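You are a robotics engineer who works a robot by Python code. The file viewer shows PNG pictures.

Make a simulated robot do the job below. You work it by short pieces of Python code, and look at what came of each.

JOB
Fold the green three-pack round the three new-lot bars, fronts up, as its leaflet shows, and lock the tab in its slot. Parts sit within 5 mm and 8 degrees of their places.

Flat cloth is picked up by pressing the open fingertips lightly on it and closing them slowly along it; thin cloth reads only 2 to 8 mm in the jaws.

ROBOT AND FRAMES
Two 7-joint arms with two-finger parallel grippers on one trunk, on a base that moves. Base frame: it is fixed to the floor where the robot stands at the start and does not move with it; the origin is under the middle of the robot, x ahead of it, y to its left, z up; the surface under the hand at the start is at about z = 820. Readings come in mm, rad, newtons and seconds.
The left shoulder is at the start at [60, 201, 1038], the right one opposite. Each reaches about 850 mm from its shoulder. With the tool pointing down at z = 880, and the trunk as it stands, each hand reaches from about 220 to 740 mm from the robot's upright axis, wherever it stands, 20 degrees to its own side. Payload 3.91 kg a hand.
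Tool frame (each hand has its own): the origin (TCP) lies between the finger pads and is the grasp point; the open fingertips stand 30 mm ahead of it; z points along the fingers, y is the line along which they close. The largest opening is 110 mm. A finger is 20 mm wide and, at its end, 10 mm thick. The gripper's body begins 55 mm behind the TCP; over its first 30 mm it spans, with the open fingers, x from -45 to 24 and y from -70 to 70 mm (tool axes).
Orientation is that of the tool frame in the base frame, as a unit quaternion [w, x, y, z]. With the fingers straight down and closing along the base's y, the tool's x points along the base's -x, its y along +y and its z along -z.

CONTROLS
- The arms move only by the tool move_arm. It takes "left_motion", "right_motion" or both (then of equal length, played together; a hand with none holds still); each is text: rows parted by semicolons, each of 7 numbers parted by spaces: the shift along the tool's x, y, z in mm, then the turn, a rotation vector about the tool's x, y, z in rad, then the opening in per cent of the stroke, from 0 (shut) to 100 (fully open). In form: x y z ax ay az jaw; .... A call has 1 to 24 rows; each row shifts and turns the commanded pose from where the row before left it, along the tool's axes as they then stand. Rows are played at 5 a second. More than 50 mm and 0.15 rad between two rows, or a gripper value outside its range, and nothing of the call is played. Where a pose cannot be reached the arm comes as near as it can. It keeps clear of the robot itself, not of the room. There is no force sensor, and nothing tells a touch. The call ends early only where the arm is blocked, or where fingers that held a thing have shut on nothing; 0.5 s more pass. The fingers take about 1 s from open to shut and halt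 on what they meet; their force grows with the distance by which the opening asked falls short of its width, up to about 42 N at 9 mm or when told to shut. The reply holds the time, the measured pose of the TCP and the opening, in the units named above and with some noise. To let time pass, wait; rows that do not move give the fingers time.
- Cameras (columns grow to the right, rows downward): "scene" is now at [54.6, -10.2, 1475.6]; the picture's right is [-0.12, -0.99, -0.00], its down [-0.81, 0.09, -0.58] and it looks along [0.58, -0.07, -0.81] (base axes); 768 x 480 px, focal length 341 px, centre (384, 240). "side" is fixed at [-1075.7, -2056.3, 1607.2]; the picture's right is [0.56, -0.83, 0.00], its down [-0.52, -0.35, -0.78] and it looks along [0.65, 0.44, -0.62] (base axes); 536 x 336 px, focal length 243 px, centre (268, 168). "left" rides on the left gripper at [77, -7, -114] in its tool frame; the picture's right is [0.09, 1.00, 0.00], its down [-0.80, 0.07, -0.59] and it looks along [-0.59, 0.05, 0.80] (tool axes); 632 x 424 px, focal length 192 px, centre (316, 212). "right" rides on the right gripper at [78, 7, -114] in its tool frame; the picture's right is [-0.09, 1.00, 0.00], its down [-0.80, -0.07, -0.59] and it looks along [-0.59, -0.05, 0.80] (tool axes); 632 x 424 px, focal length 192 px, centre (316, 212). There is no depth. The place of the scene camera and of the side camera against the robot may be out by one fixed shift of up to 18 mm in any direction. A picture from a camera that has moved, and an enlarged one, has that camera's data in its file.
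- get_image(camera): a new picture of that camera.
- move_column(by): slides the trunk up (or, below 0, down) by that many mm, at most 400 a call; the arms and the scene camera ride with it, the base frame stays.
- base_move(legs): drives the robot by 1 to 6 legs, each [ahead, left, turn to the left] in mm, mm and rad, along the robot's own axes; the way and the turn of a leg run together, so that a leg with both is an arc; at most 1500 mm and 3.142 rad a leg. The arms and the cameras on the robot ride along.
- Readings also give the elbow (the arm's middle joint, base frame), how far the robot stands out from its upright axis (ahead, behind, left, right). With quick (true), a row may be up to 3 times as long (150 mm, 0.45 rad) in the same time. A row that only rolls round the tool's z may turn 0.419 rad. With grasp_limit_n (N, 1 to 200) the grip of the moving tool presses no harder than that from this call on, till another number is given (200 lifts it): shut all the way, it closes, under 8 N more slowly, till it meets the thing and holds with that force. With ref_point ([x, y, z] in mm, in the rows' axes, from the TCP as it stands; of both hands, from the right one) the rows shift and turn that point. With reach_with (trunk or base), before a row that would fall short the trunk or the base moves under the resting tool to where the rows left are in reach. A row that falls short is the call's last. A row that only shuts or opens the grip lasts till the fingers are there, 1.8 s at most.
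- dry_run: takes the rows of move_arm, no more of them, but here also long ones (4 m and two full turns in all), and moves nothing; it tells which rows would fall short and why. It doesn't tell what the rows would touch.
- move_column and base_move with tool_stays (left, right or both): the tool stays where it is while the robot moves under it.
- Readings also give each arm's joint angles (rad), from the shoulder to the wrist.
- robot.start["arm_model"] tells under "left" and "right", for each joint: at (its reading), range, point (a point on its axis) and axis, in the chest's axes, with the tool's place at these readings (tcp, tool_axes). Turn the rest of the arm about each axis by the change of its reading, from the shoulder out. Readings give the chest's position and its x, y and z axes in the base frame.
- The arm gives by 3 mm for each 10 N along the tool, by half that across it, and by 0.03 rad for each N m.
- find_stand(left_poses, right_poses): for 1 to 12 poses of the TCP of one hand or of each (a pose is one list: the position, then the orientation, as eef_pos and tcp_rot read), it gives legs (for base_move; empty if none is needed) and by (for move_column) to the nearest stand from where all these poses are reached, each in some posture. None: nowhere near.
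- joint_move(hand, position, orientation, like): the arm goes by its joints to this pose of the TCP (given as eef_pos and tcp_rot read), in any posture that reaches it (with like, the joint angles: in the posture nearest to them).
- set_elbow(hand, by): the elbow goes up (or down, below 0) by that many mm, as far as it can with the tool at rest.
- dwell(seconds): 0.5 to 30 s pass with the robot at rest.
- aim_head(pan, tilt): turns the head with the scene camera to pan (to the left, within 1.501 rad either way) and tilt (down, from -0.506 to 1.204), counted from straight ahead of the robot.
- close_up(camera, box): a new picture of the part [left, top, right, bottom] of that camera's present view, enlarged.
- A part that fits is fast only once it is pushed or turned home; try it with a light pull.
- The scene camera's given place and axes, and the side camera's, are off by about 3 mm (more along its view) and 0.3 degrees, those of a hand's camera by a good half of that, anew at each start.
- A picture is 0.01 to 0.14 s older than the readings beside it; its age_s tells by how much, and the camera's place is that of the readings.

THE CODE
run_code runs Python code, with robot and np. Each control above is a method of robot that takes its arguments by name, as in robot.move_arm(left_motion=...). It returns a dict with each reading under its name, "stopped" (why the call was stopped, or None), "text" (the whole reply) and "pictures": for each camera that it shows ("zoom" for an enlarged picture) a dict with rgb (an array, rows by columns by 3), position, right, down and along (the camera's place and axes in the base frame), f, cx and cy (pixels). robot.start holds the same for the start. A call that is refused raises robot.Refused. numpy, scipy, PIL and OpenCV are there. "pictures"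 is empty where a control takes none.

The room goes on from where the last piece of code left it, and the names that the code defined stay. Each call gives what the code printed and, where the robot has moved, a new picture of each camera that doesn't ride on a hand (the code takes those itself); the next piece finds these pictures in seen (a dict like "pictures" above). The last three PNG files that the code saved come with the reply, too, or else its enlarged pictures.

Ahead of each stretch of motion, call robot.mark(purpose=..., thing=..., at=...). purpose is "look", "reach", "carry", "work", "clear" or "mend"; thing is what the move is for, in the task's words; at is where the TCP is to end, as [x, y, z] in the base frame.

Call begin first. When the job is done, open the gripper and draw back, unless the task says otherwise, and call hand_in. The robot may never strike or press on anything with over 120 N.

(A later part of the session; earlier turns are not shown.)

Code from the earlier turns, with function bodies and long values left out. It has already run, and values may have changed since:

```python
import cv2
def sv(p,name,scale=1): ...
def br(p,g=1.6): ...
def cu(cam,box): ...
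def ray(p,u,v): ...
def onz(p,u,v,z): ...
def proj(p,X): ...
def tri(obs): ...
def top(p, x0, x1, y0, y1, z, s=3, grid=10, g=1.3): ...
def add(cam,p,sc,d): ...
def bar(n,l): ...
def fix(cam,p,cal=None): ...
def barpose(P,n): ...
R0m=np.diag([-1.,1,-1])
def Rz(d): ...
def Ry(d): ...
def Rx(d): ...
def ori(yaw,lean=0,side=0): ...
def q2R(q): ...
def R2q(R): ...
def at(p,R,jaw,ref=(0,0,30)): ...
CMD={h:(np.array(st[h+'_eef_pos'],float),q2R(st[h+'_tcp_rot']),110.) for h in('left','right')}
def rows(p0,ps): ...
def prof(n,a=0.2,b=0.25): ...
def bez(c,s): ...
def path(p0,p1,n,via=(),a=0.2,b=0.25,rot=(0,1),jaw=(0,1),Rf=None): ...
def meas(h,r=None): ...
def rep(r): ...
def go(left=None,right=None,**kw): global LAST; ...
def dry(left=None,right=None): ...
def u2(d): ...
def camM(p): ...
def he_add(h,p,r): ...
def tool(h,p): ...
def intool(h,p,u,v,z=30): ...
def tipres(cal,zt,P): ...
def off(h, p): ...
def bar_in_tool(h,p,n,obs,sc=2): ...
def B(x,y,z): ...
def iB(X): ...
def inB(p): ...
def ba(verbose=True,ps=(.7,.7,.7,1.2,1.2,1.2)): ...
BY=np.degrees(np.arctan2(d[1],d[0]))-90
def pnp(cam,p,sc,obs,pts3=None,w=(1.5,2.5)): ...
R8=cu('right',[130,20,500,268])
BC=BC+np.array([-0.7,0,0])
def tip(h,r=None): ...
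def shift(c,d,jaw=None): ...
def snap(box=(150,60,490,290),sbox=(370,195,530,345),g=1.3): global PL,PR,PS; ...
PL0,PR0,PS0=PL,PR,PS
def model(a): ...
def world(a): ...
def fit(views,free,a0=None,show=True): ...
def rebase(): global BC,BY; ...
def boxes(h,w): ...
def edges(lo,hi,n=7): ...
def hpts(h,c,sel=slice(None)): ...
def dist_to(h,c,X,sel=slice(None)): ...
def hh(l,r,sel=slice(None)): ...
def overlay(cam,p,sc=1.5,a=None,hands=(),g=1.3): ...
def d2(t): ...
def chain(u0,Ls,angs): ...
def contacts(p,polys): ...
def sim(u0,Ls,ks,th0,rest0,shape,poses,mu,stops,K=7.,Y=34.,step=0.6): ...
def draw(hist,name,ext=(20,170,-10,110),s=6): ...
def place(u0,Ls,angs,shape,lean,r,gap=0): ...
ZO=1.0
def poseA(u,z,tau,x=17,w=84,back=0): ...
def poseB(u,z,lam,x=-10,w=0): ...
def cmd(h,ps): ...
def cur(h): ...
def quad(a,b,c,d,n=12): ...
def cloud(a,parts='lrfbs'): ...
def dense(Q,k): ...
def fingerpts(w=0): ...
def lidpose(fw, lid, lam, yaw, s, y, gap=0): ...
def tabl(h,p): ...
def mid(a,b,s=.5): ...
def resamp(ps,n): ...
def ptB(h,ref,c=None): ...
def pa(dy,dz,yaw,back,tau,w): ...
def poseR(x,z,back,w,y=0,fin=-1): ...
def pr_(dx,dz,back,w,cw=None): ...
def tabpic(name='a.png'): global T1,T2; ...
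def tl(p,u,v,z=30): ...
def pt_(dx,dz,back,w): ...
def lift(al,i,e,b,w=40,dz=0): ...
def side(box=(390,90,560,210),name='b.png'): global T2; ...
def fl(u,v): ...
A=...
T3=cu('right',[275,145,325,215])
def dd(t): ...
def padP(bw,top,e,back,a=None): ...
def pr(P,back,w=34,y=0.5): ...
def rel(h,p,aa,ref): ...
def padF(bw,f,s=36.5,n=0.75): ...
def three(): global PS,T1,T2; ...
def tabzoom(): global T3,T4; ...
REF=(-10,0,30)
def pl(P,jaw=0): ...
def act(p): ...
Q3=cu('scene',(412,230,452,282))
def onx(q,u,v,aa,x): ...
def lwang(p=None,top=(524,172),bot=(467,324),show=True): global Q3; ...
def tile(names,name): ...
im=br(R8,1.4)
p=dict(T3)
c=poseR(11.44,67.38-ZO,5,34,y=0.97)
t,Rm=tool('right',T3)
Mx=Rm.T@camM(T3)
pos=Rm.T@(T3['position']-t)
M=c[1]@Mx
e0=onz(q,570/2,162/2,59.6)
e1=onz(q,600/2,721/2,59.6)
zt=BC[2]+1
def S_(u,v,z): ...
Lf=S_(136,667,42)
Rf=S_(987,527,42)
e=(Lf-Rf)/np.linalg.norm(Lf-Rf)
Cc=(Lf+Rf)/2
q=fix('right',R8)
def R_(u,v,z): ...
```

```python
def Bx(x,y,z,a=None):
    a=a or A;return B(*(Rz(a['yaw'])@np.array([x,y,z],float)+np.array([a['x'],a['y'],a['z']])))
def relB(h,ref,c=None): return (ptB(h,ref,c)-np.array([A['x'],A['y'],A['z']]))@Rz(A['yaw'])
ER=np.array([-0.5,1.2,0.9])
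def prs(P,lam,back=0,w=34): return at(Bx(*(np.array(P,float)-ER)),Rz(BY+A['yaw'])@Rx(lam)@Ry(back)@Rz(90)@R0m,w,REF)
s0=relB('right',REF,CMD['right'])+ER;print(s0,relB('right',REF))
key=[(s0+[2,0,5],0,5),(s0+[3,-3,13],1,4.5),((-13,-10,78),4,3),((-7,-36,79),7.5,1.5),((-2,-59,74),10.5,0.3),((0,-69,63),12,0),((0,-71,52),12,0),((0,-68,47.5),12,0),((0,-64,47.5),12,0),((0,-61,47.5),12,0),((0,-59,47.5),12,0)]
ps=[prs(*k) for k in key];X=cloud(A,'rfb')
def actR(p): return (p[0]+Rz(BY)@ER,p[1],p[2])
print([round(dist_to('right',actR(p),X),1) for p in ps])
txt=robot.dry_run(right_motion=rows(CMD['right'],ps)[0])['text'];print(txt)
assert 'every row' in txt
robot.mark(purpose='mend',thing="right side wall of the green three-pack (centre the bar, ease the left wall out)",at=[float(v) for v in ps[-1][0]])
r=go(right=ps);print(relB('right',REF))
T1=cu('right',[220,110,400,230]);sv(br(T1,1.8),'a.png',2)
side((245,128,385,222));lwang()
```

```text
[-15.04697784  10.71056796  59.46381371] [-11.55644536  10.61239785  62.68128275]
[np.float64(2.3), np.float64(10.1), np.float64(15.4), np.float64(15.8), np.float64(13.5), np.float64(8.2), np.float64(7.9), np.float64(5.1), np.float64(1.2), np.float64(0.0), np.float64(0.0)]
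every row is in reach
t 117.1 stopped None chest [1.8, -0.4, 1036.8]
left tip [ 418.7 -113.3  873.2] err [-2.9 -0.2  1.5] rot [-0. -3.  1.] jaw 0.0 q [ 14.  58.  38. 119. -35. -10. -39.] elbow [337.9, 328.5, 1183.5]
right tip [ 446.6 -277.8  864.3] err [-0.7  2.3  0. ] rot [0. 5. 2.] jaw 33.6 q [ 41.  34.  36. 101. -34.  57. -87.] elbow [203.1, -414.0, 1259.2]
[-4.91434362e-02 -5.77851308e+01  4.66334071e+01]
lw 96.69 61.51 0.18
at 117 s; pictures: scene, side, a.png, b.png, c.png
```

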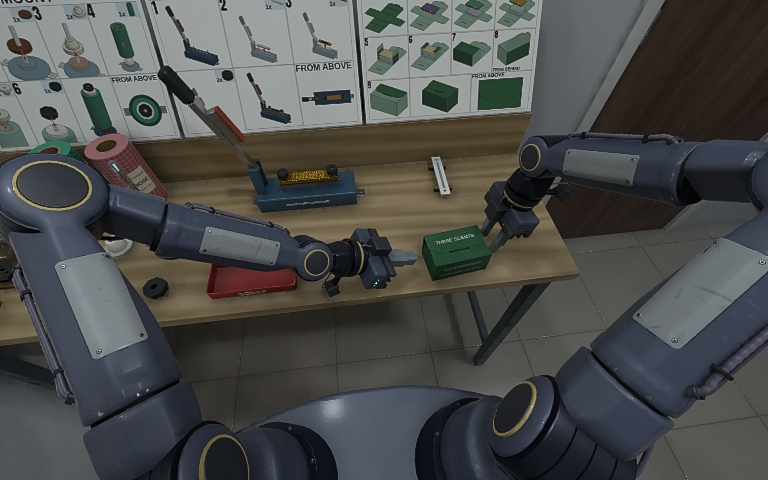

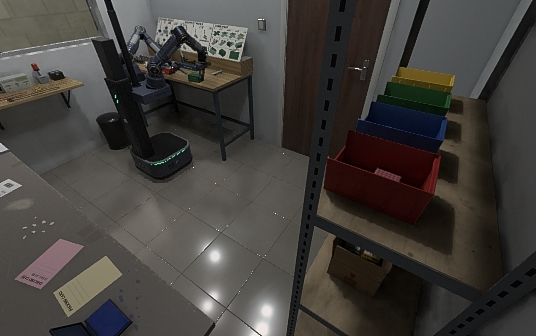

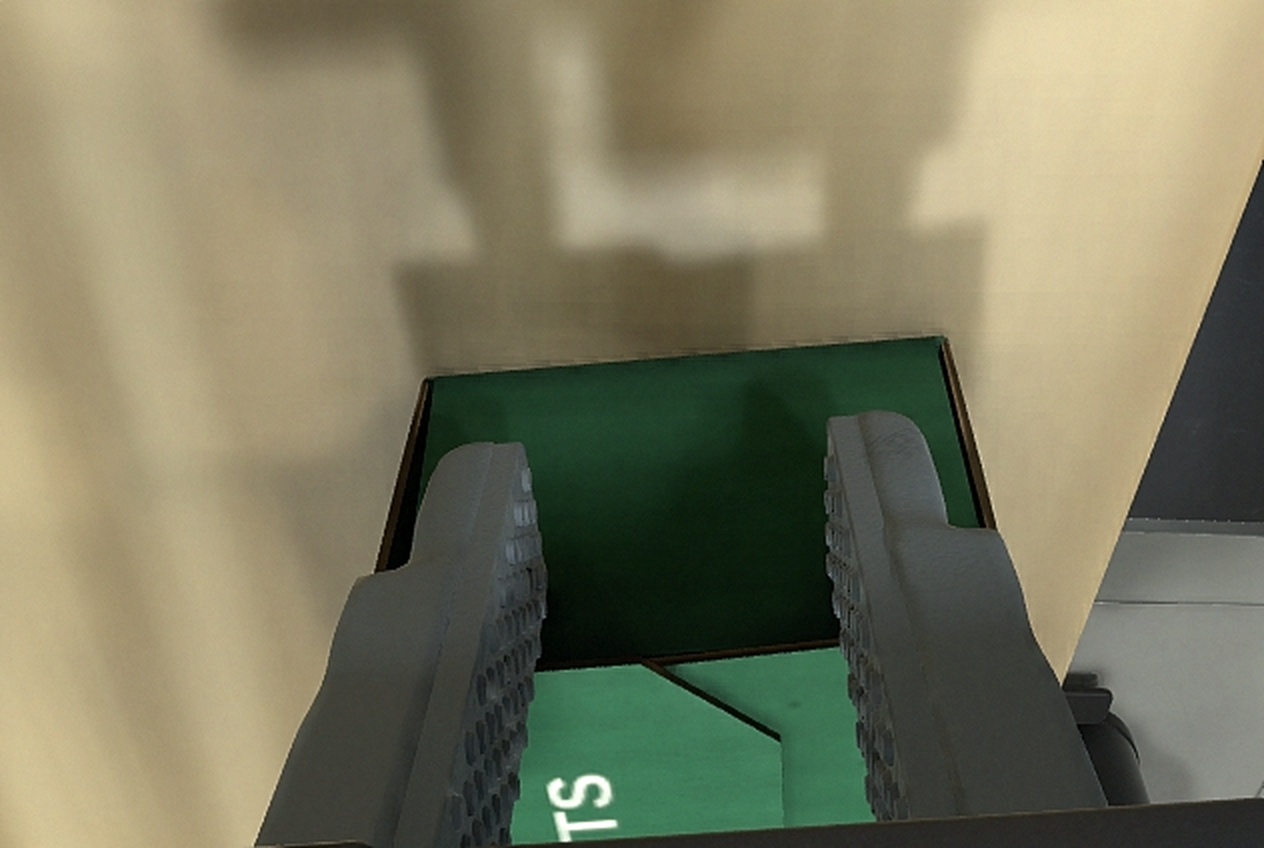

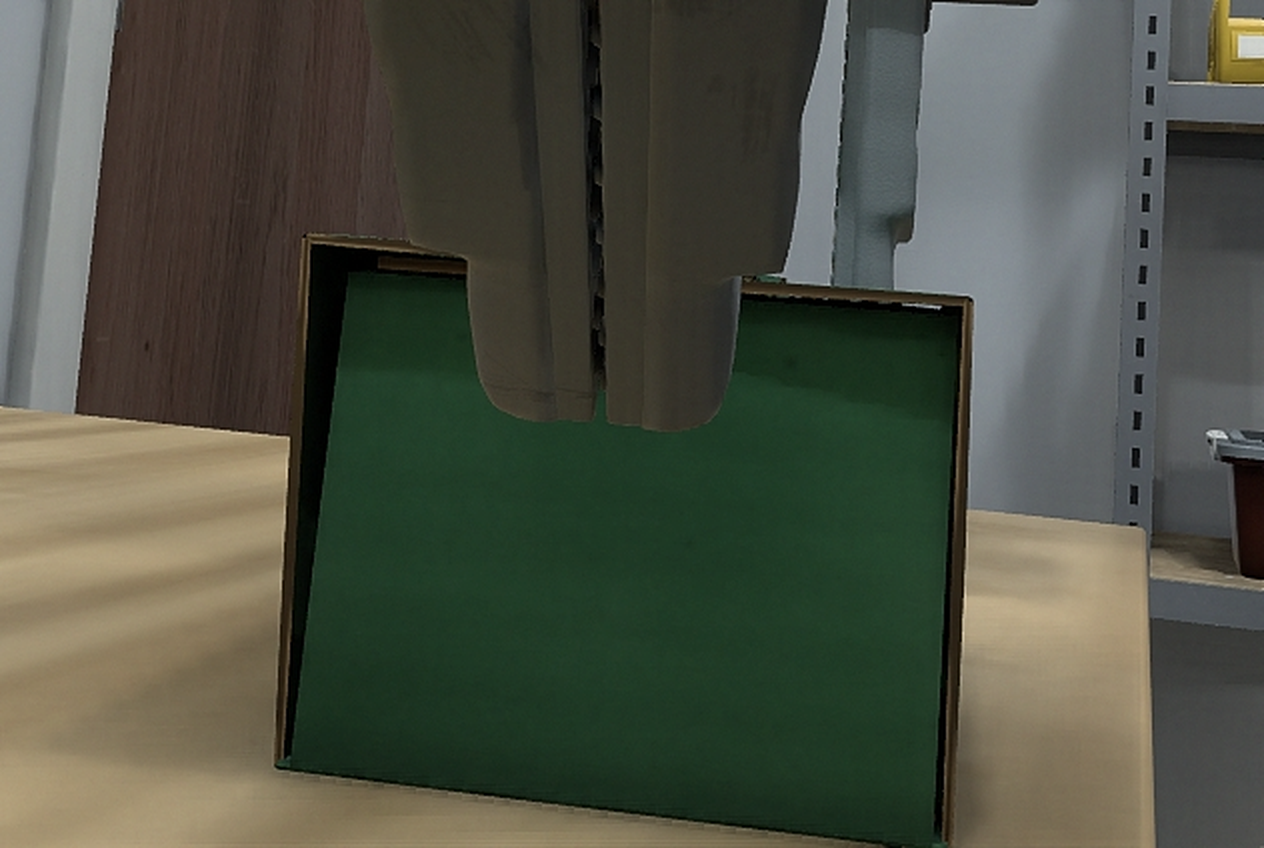

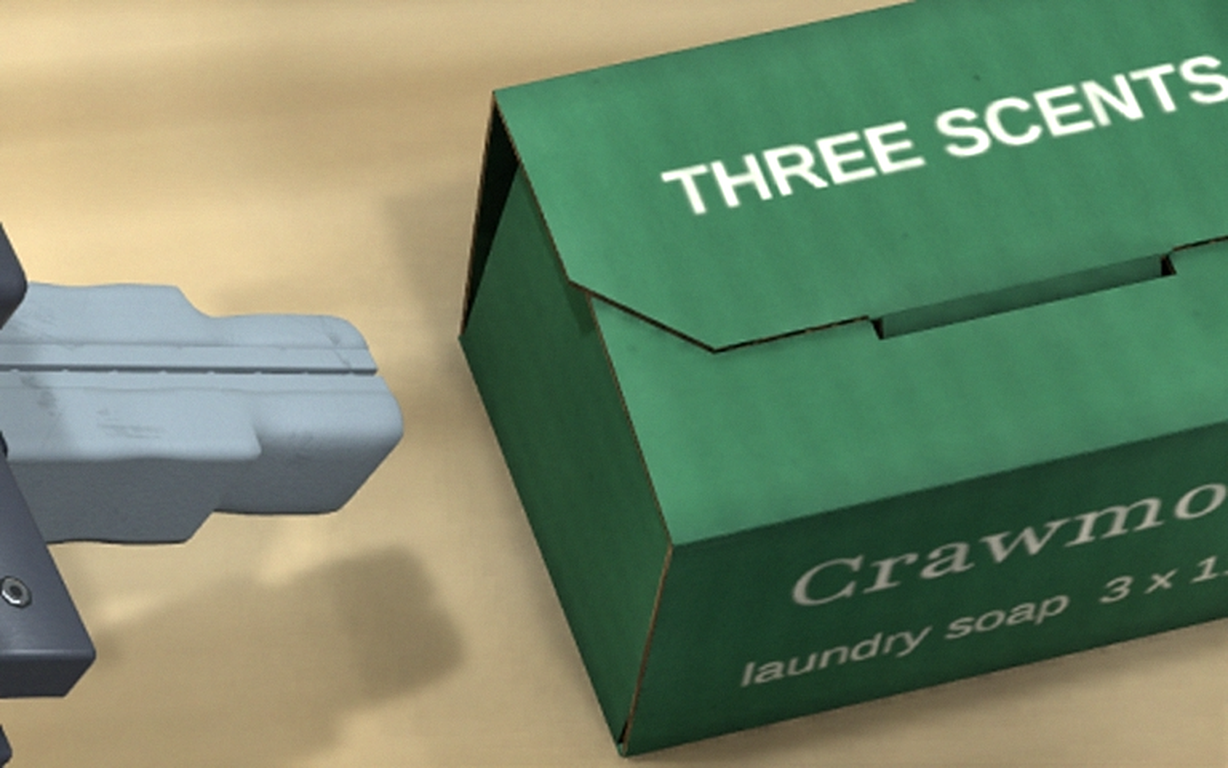

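```python
vS=('scene',Q3,1.6,dict(topL0=(569,281),topL1=(715,351),bw1L=(495,94),bw0L=(460,337),fw0L=(623,754),fw1L=(672,546)))
aS=fit([vS],['x','y','yaw']);lwang(Q3,(519,171),(466,332),show=False)
SD=cu('side',[196,68,208,80]);sv(br(SD,2.0),'a.png',2.3)
T3=cu('right',[265,150,385,230]);sv(br(T3,2.5),'b.png',2)
Q4=cu('scene',(462,218,502,272));sv(br(Q4,2),'c.png',1.6)
```

```text
rms 0.95 x=-3.6(1.6) y=0.7(1.4) yaw=-0.5(0.3)
lw 95.55 62.12 0.05
at 117 s; pictures: a.png, b.png, c.png
```

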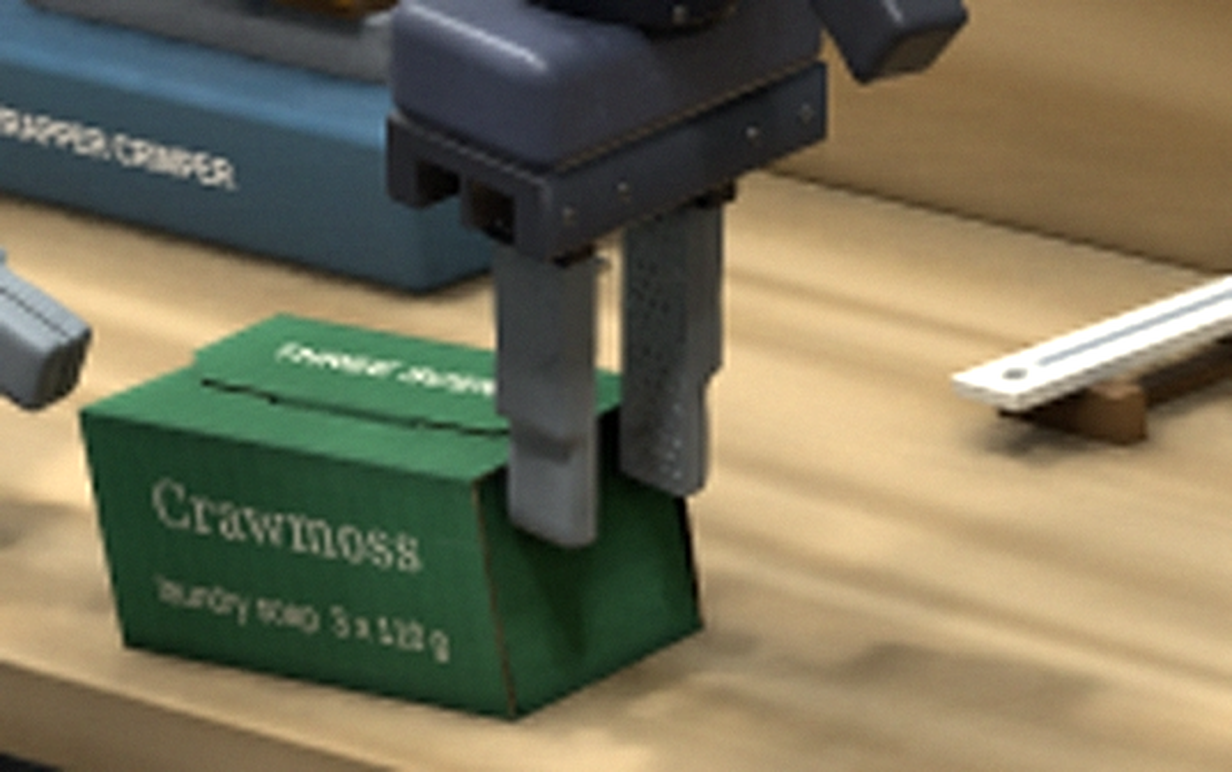

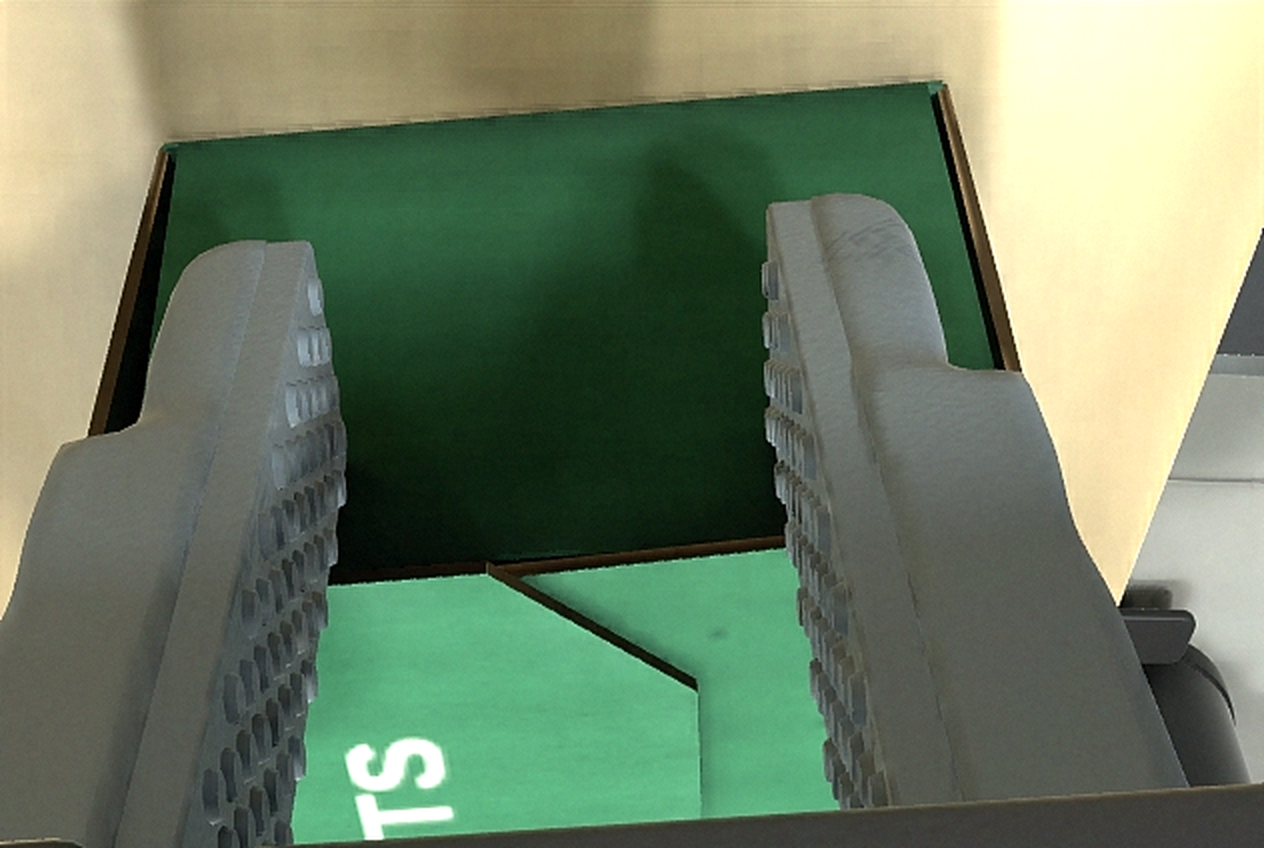

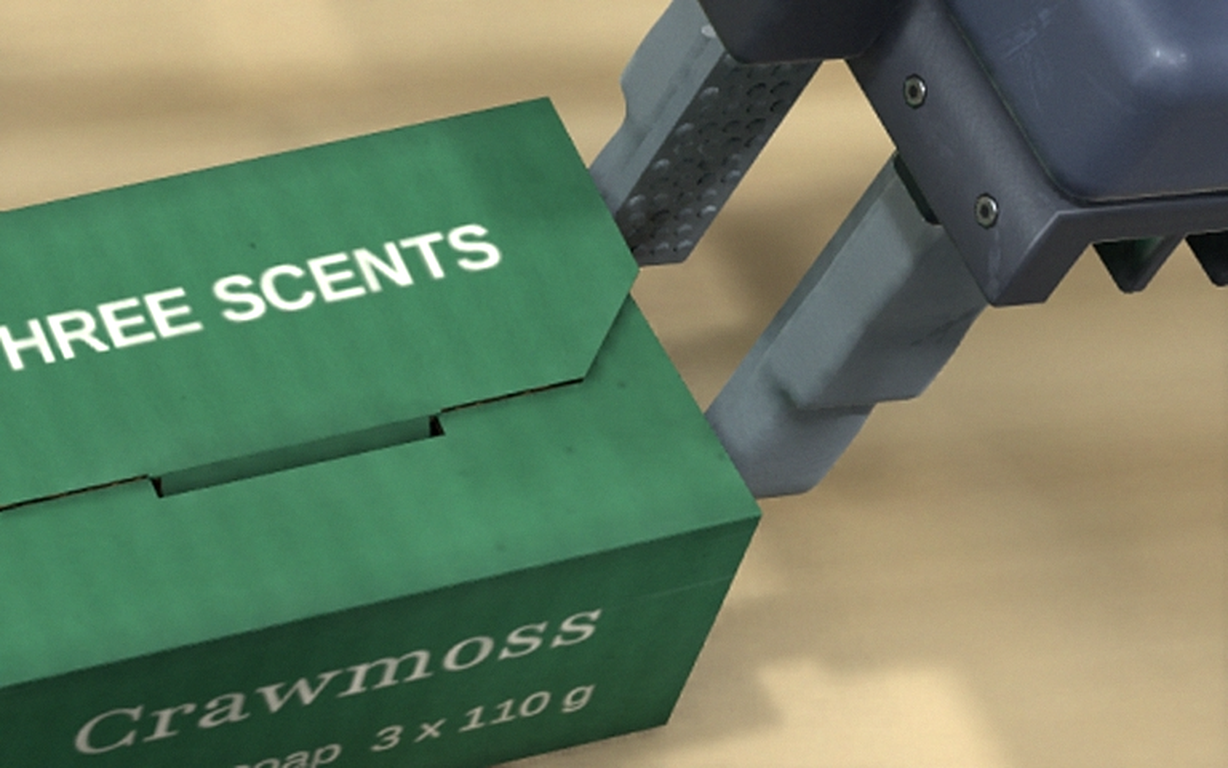

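```python
T3a=T3
c=CMD['right'];cPush=c;ps=[shift(c,[0,-3,0]),shift(c,[0,-8,1])]
robot.mark(purpose='clear',thing="right side wall of the green three-pack",at=[float(v) for v in ps[-1][0]])
r=go(right=ps);print(relB('right',REF))
T3=cu('right',[265,155,385,235]);sv(br(T3,2.5),'b.png',2)
sv(br(cu('right',[295,195,355,225]),4),'a.png',2)
lwang(None,(519,171),(466,332))
```

```text
t 117.9 stopped None chest [1.8, -0.4, 1036.8]
left tip [ 418.7 -113.3  873.2] err [-2.9 -0.2  1.5] rot [-0. -3.  1.] jaw 0.0 q [ 14.  58.  38. 119. -35. -10. -39.] elbow [340.2, 331.3, 1185.4]
right tip [ 448.3 -286.6  863.5] err [-0.2  1.4 -1.8] rot [0. 5. 2.] jaw 33.6 q [ 42.  34.  37. 100. -33.  58. -88.] elbow [200.5, -415.4, 1260.0]
[  0.3866305  -66.73723113  45.83340709]
lw 95.23 62.31 0.05
at 118 s; pictures: scene, side, b.png, a.png, c.png
```

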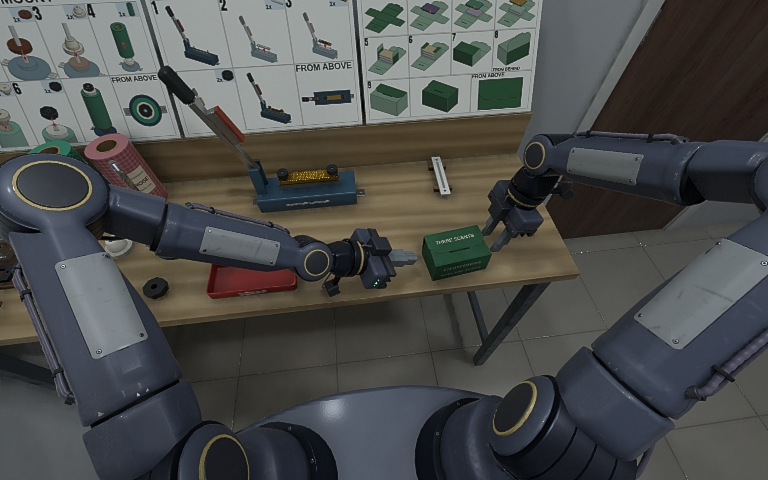

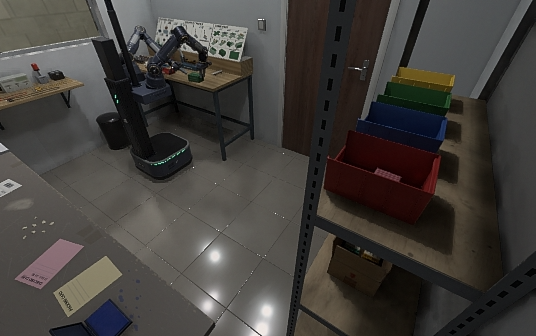

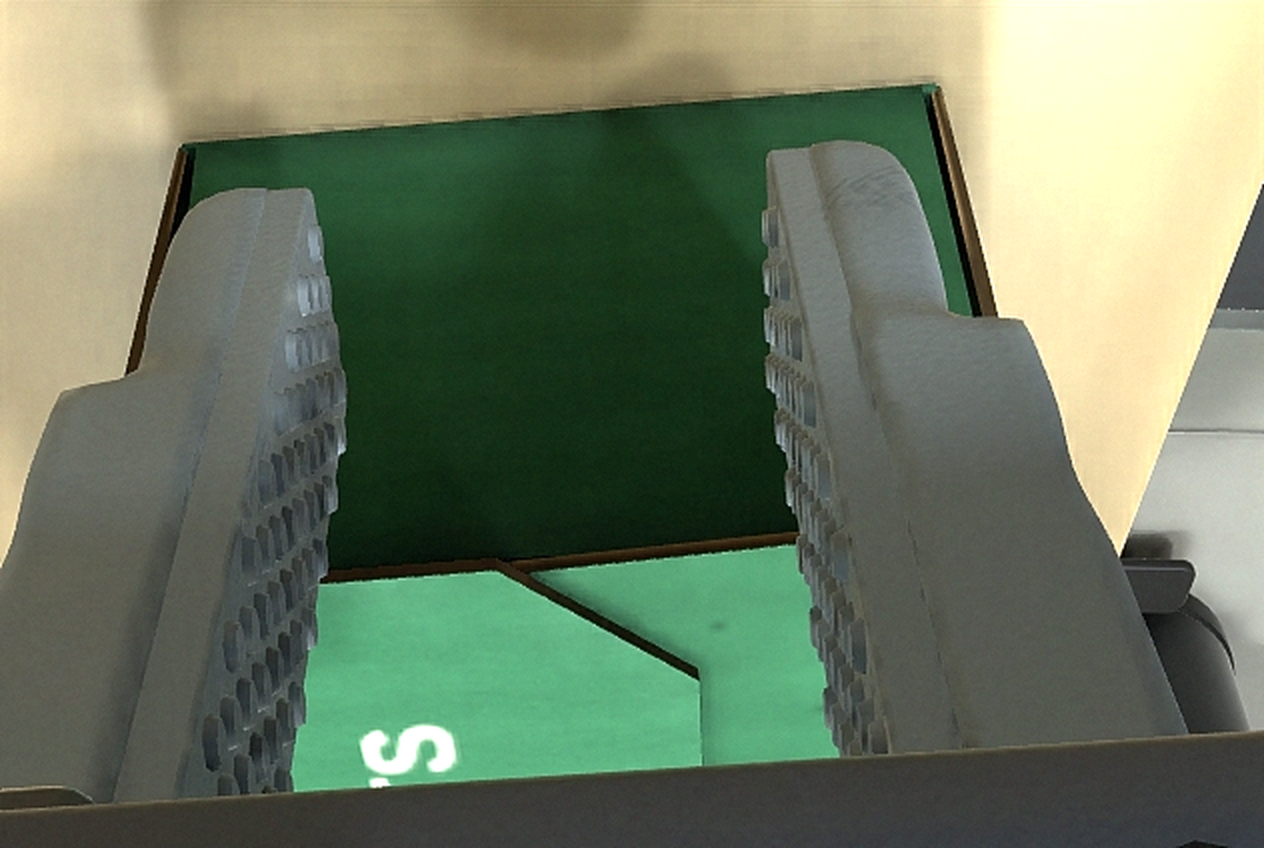

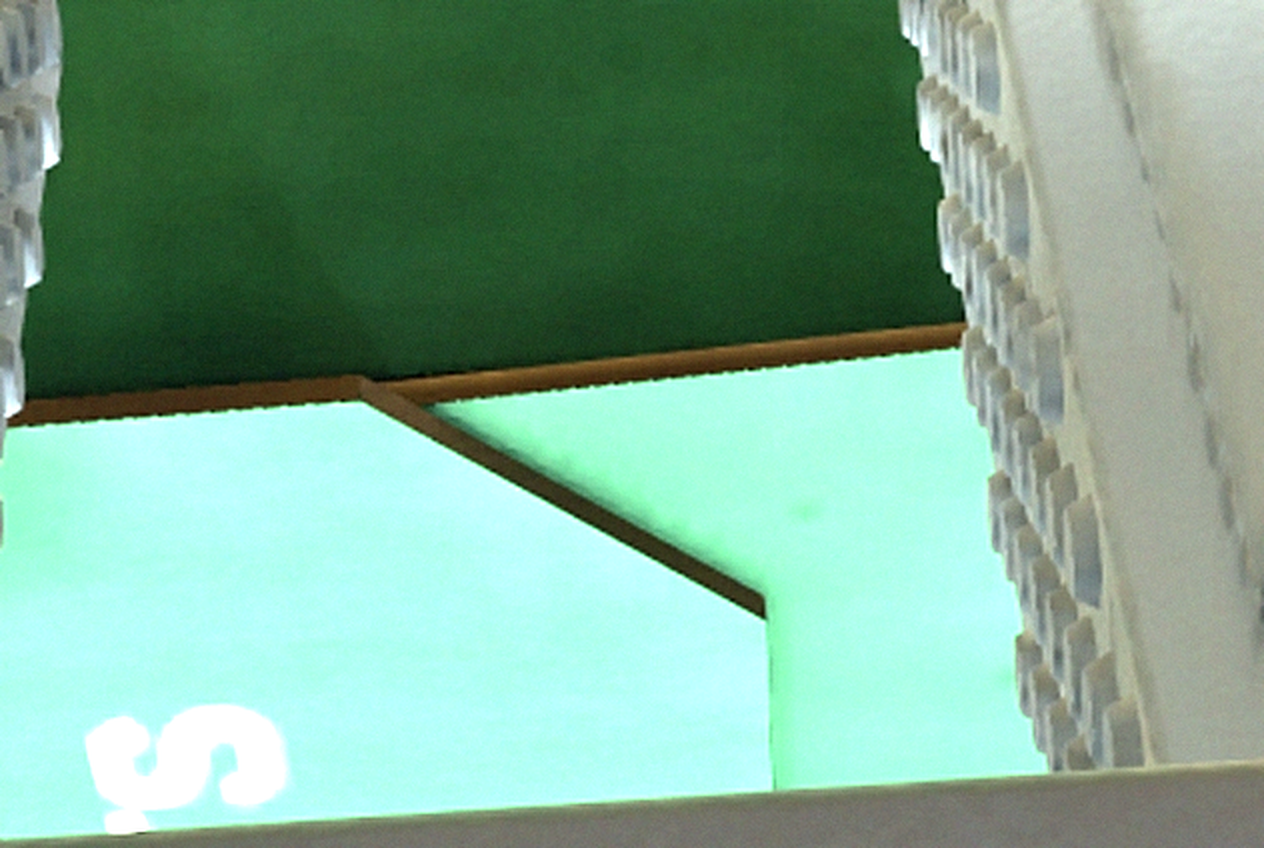

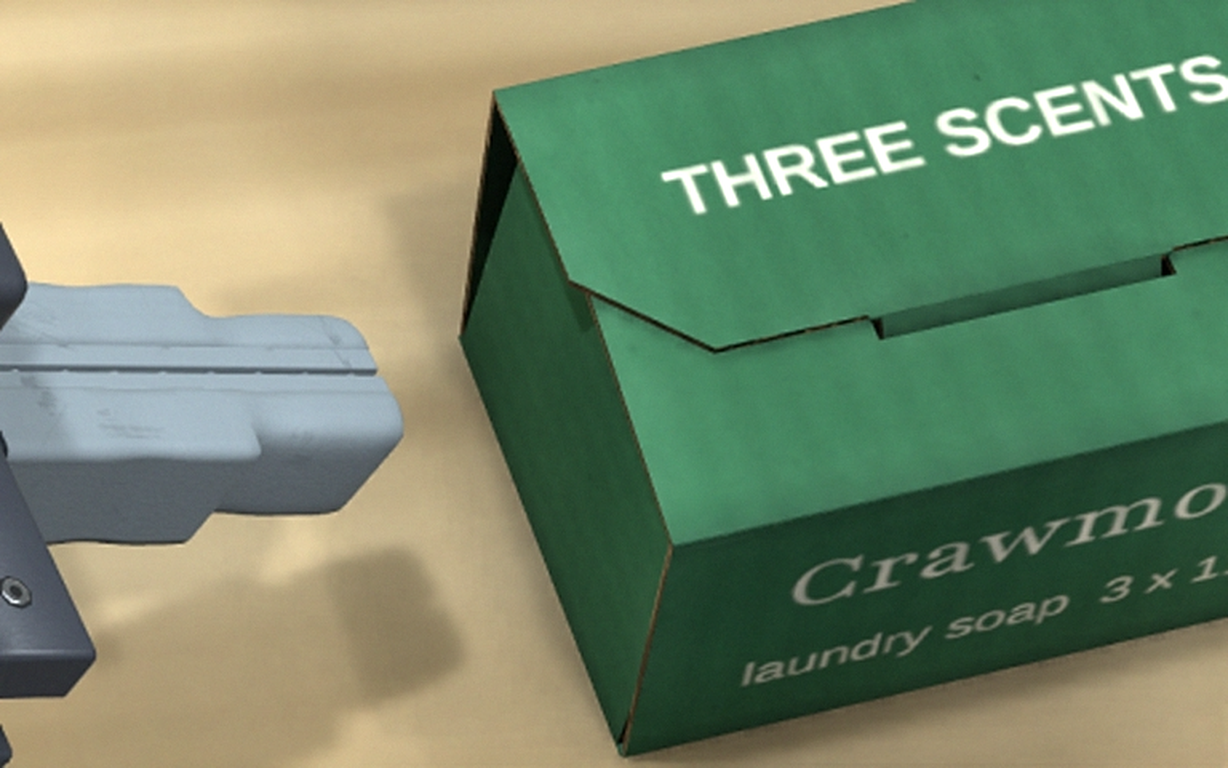

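```python
A.update(lw=95.2,rw=95.2,lf=84,rf=84)
vR=('right',T3,2,dict(bw0R=(182,149),fw0R=(937,91),topR0=(497,566),topR1=(699,673)))
a=fit([vR,vS],['x','y','yaw','z']);A.update(a)
now=relB('right',REF);ER=now-relB('right',REF,CMD['right']);print(now,ER)
ER=np.array([-0.3,2.0,-0.5]);c=CMD['right'];s0=relB('right',REF,c)+ER
key=[(s0+[0,-2,0.5],62),(s0+[-0.5,-3,1],90),((0.5,-69,50),94),((0.4,-68,50),94),((0.3,-65,50),94),((0.2,-56,50),94),((0,-44,50),94),((0,-38,50),90)]
ps=[prs(P,12,0,w) for P,w in key]
robot.mark(purpose='reach',thing="green three-pack (front and back walls)",at=[float(v) for v in ps[-1][0]])
r=go(right=ps);print(relB('right',REF))
T1=cu('right',[190,100,430,260]);sv(br(T1,1.8),'a.png',2)
PS=cu('scene',(410,210,510,290));sv(br(PS,1.5),'c.png',1.5)
```

```text
rms 0.88 x=-3.8(0.8) y=1.9(0.8) yaw=-0.5(0.2) z=0.1(0.9)
[  0.27382214 -69.01188256  46.91930305] [-0.17774097  1.4623236  -1.76659291]
t 120.1 stopped None chest [1.8, -0.3, 1036.8]
left tip [ 418.7 -113.2  873.2] err [-2.9 -0.1  1.5] rot [-0. -3.  1.] jaw 0.0 q [ 14.  58.  38. 119. -35. -10. -39.] elbow [336.0, 328.8, 1186.5]
right tip [ 444.3 -259.1  867.9] err [ 0.2 -1.2  0.8] rot [2. 3. 6.] jaw 89.6 q [ 39.  33.  37. 102. -34.  56. -84.] elbow [203.6, -405.1, 1263.8]
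[  0.18644382 -41.18794295  51.33973574]
at 120 s; pictures: scene, side, a.png, c.png
```

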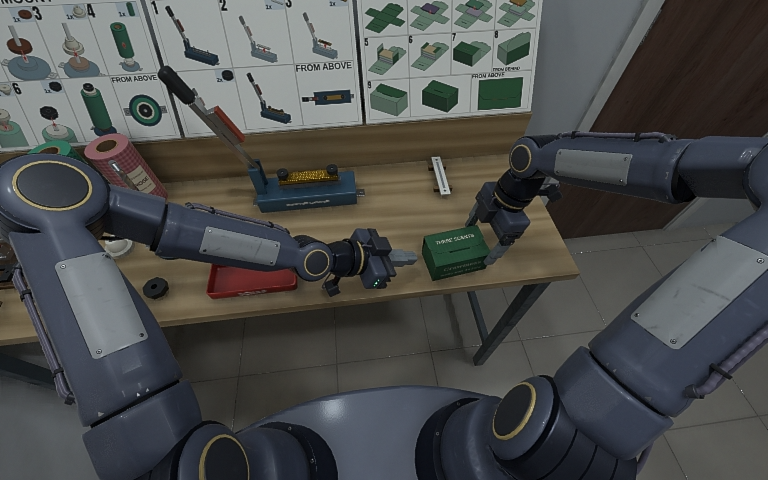

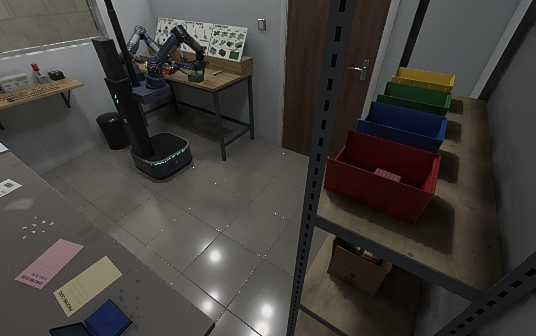

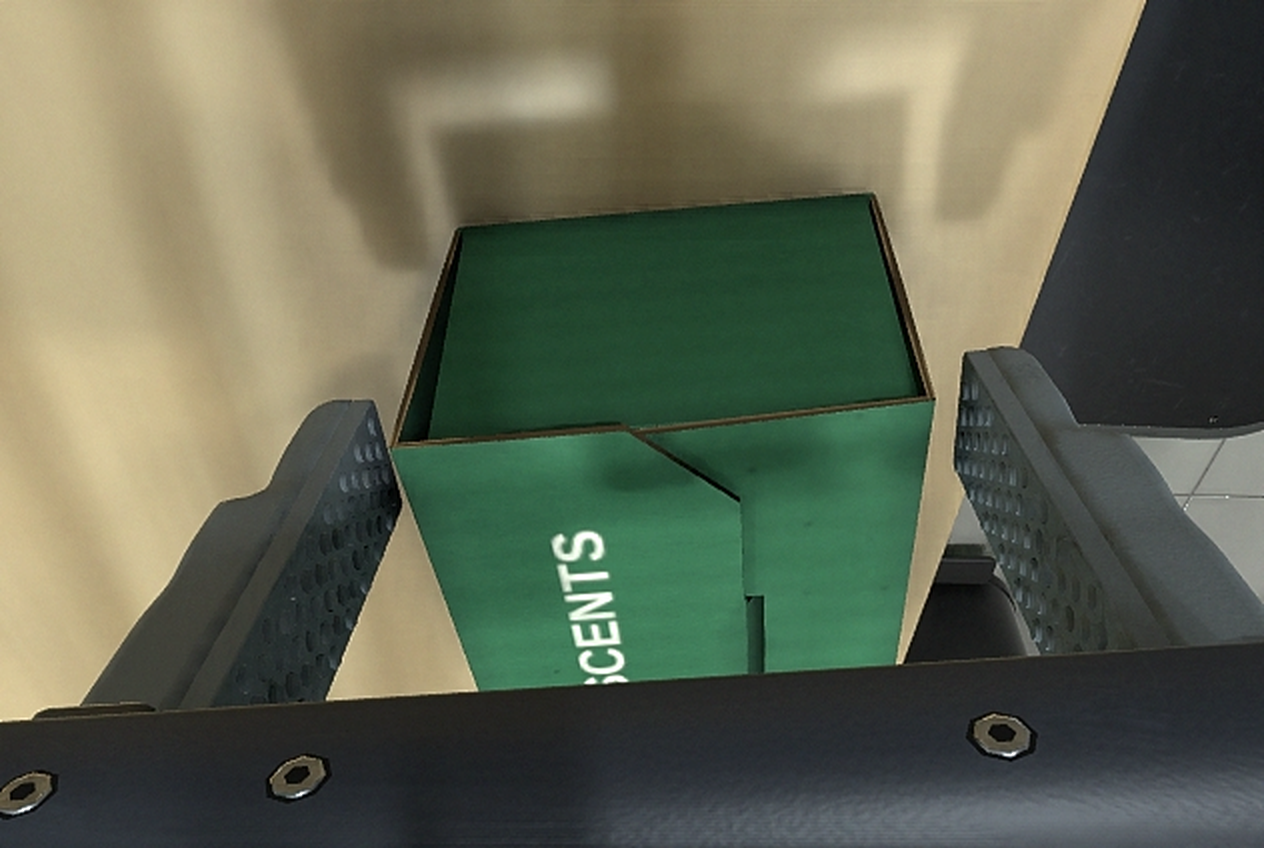

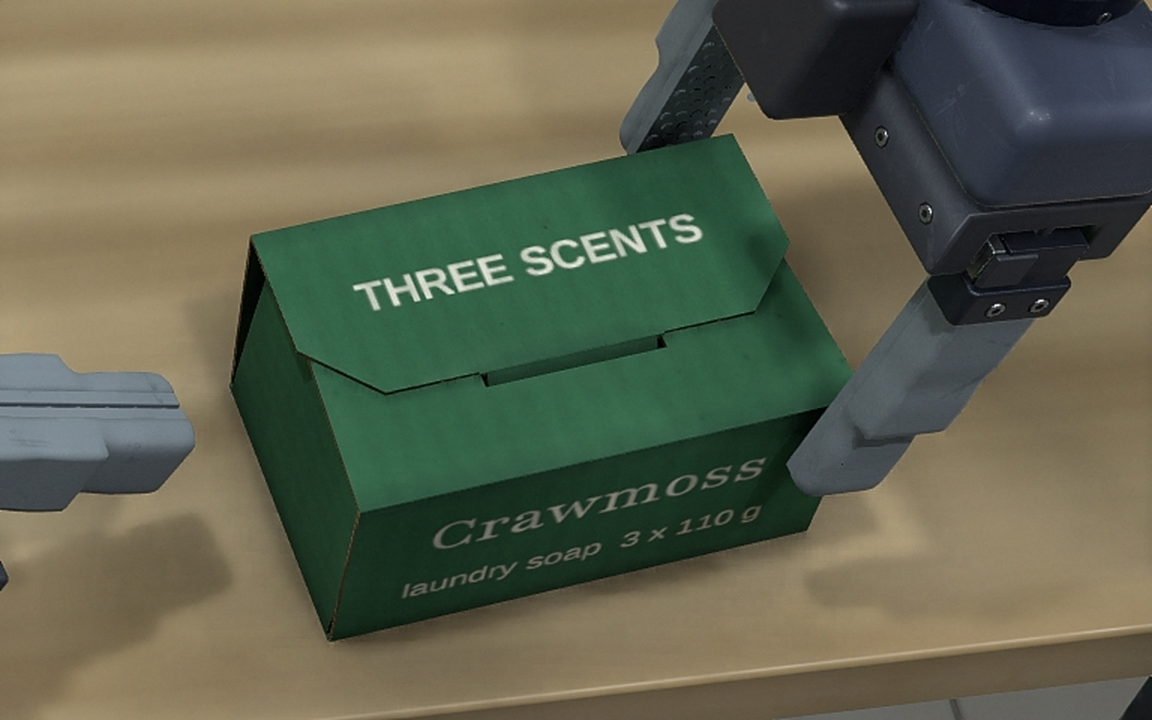

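```python
def edgeline(p,p0,p1,sgn,ch=1,hw=3):
    g=p['rgb'][:,:,ch].astype(float);P=[]
    for v in range(int(p0[1]/2)+3,int(p1[1]/2)-3):
        u0=int(round(np.interp(v*2,[p0[1],p1[1]],[p0[0],p1[0]])/2));seg=g[v,u0-hw:u0+hw];dg=np.clip(sgn*np.diff(seg),0,None)**2
        if dg.sum()>0: P.append((u0-hw+1+(dg*np.arange(len(dg))).sum()/dg.sum(),v+.5))
    P=np.array(P);pf=np.polyfit(P[:,1],P[:,0],1);n=np.cross(ray(p,np.polyval(pf,P[0,1]),P[0,1])[1],ray(p,np.polyval(pf,P[-1,1]),P[-1,1])[1]);return n/np.linalg.norm(n)
def rwang(p,b0,b1,f0,f1):
    q=inB(fix('right',p));d=np.cross(edgeline(q,b0,b1,1),edgeline(q,f0,f1,-1));d=d/np.linalg.norm(d)*np.sign(d[2]);print('rw',90+np.degrees(np.arctan2(d[1],d[2])),d)
rwang(T1,(463,233),(431,437),(867,200),(919,395))
c=CMD['right']
robot.mark(purpose='work',thing="green three-pack (square the back wall, seat the tab)",at=[float(v) for v in c[0]])
r=go(right=[shift(c,[0,0,0],76.3)],grasp_limit_n=7)
T1=cu('right',[190,100,430,260]);sv(br(T1,1.8),'a.png',2)
side((250,128,390,222))
PS=cu('scene',(410,210,510,290));sv(br(PS,1.5),'c.png',1.5)
```

```text
rw 93.4886658912757 [7.35934017e-04 6.08510733e-02 9.98146585e-01]
t 121.7 stopped None chest [1.8, -0.3, 1036.8]
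left tip [ 418.7 -113.3  873.2] err [-2.9 -0.2  1.5] rot [-0. -3.  1.] jaw 0.0 q [ 14.  58.  38. 119. -35. -10. -39.] elbow [336.0, 328.8, 1186.5]
right tip [ 444.3 -258.8  868.4] err [ 0.2 -0.9  1.3] rot [0. 5. 6.] jaw 77.2 q [ 39.  33.  37. 102. -34.  56. -84.] elbow [208.7, -404.7, 1266.4]
at 122 s; pictures: scene, side, a.png, b.png, c.png
```

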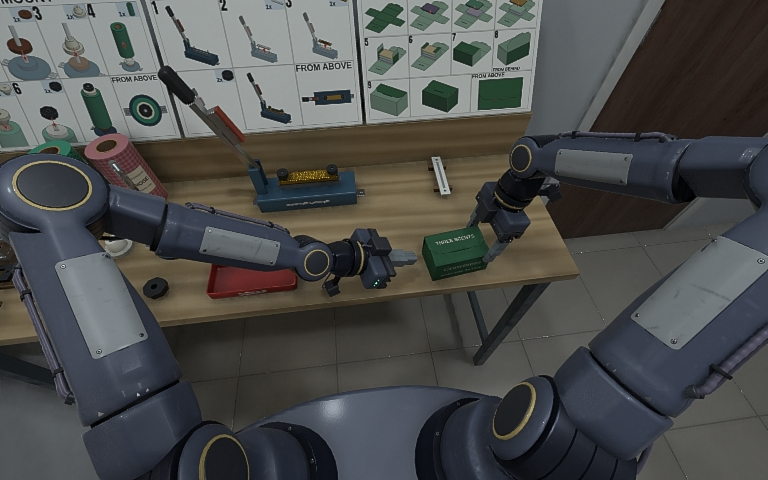

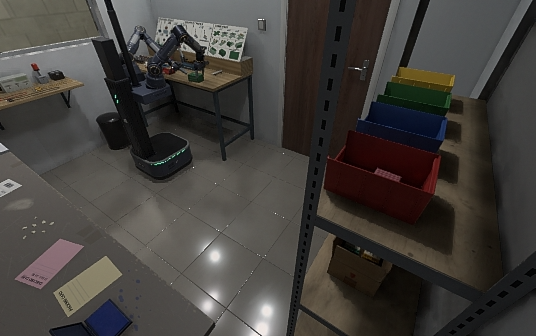

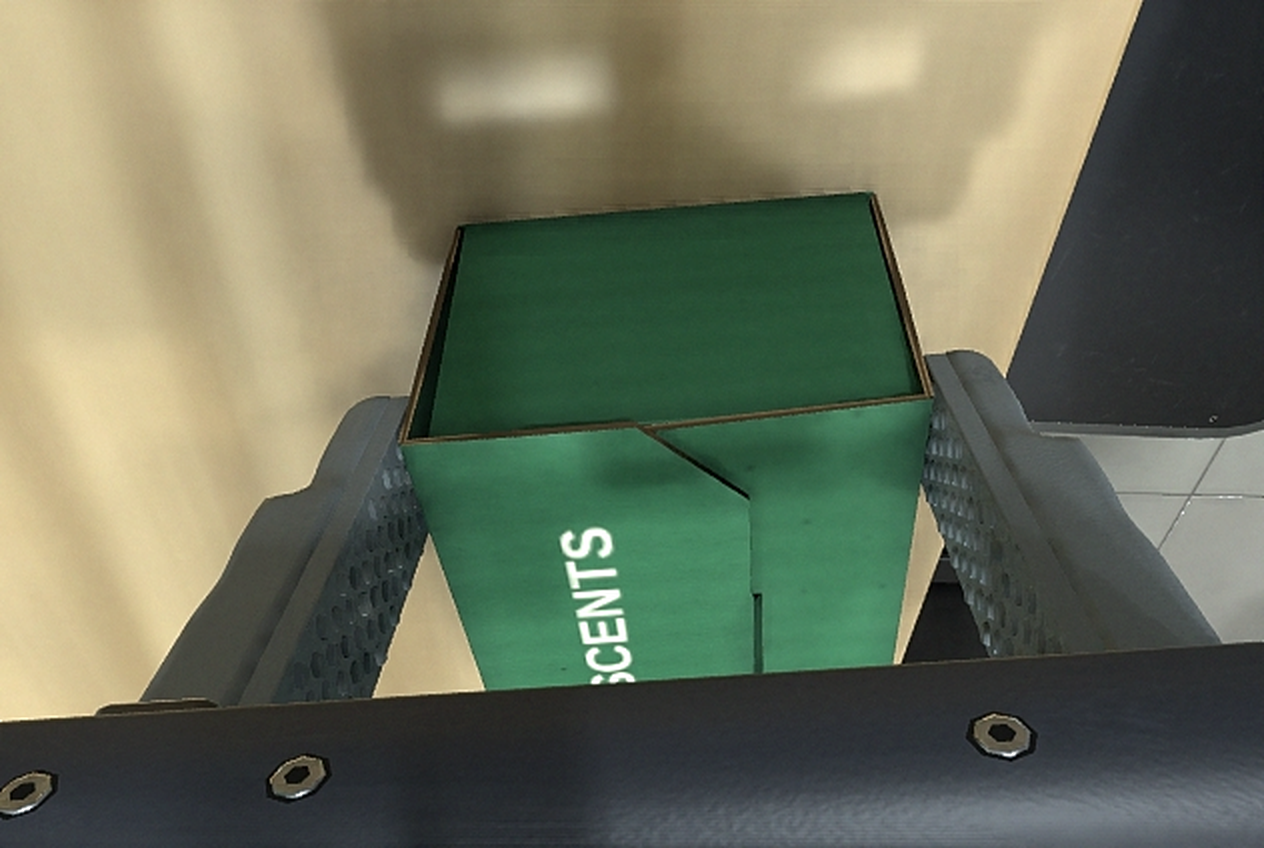

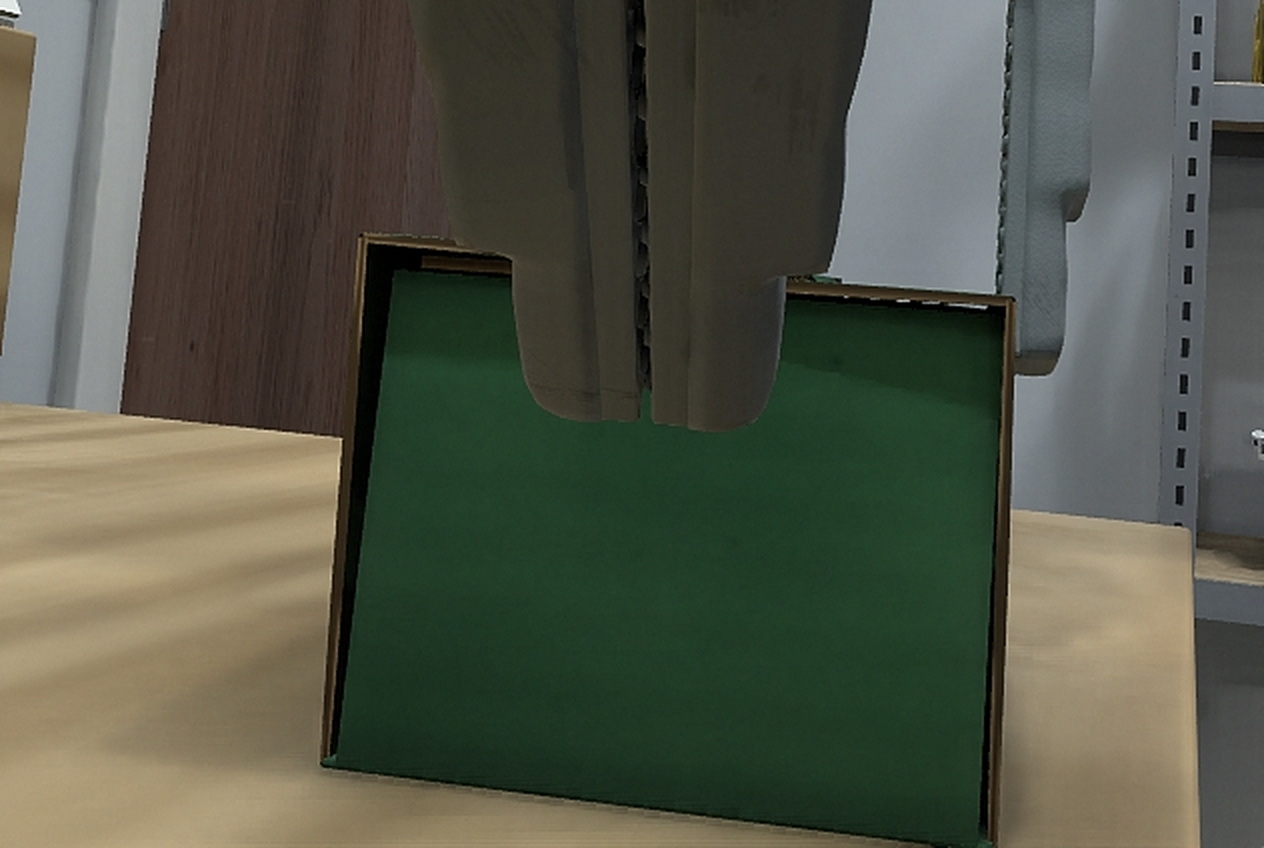

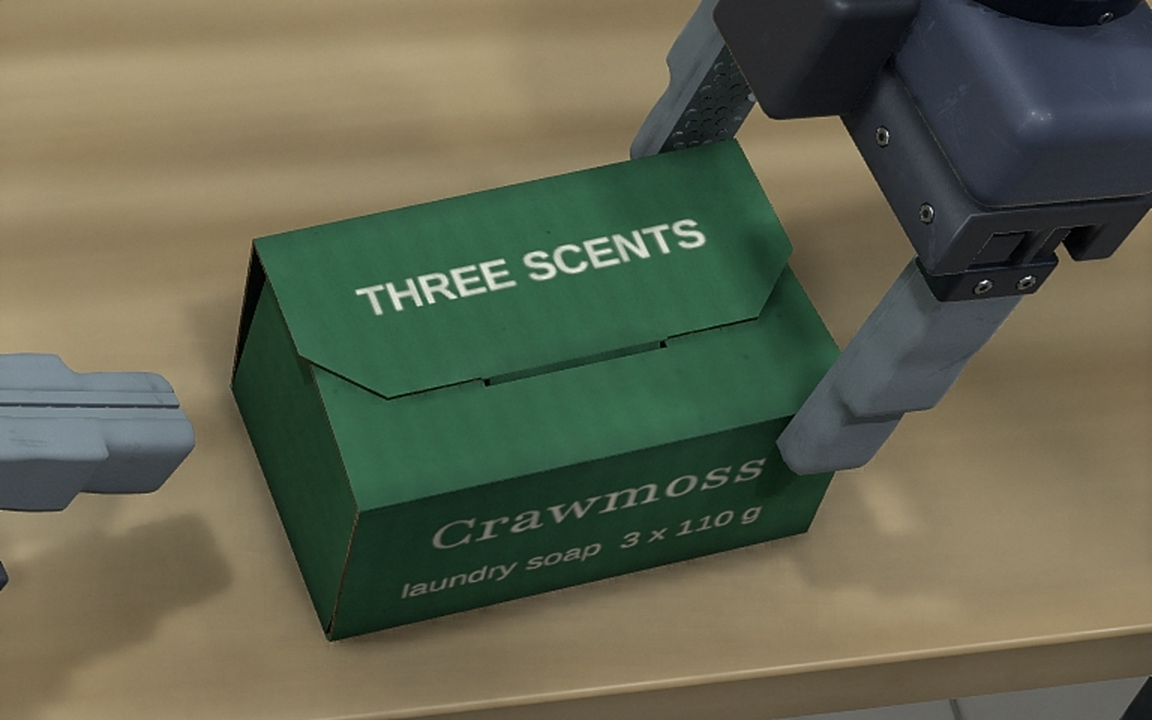

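```python
Za=cu('scene',(443,240,473,260))
c=CMD['right']
r=go(right=[shift(c,[0,0,0],73)],grasp_limit_n=7)
T1=cu('right',[190,100,430,260]);sv(br(T1,1.8),'a.png',2)
Zb=cu('scene',(443,240,473,260));sv(np.vstack([br(Za,2),br(Zb,2)]),'c.png',1.3)
```

```text
t 122.7 stopped None chest [1.8, -0.3, 1036.8]
left tip [ 418.7 -113.2  873.2] err [-2.9 -0.1  1.5] rot [-0. -3.  1.] jaw 0.0 q [ 14.  58.  38. 119. -35. -10. -39.] elbow [336.0, 328.8, 1186.5]
right tip [ 445.  -258.3  868. ] err [ 0.9 -0.5  0.9] rot [4. 2. 2.] jaw 76.4 q [ 38.  33.  36. 102. -33.  56. -84.] elbow [202.5, -405.4, 1263.7]
at 123 s; pictures: scene, side, a.png, c.png
```

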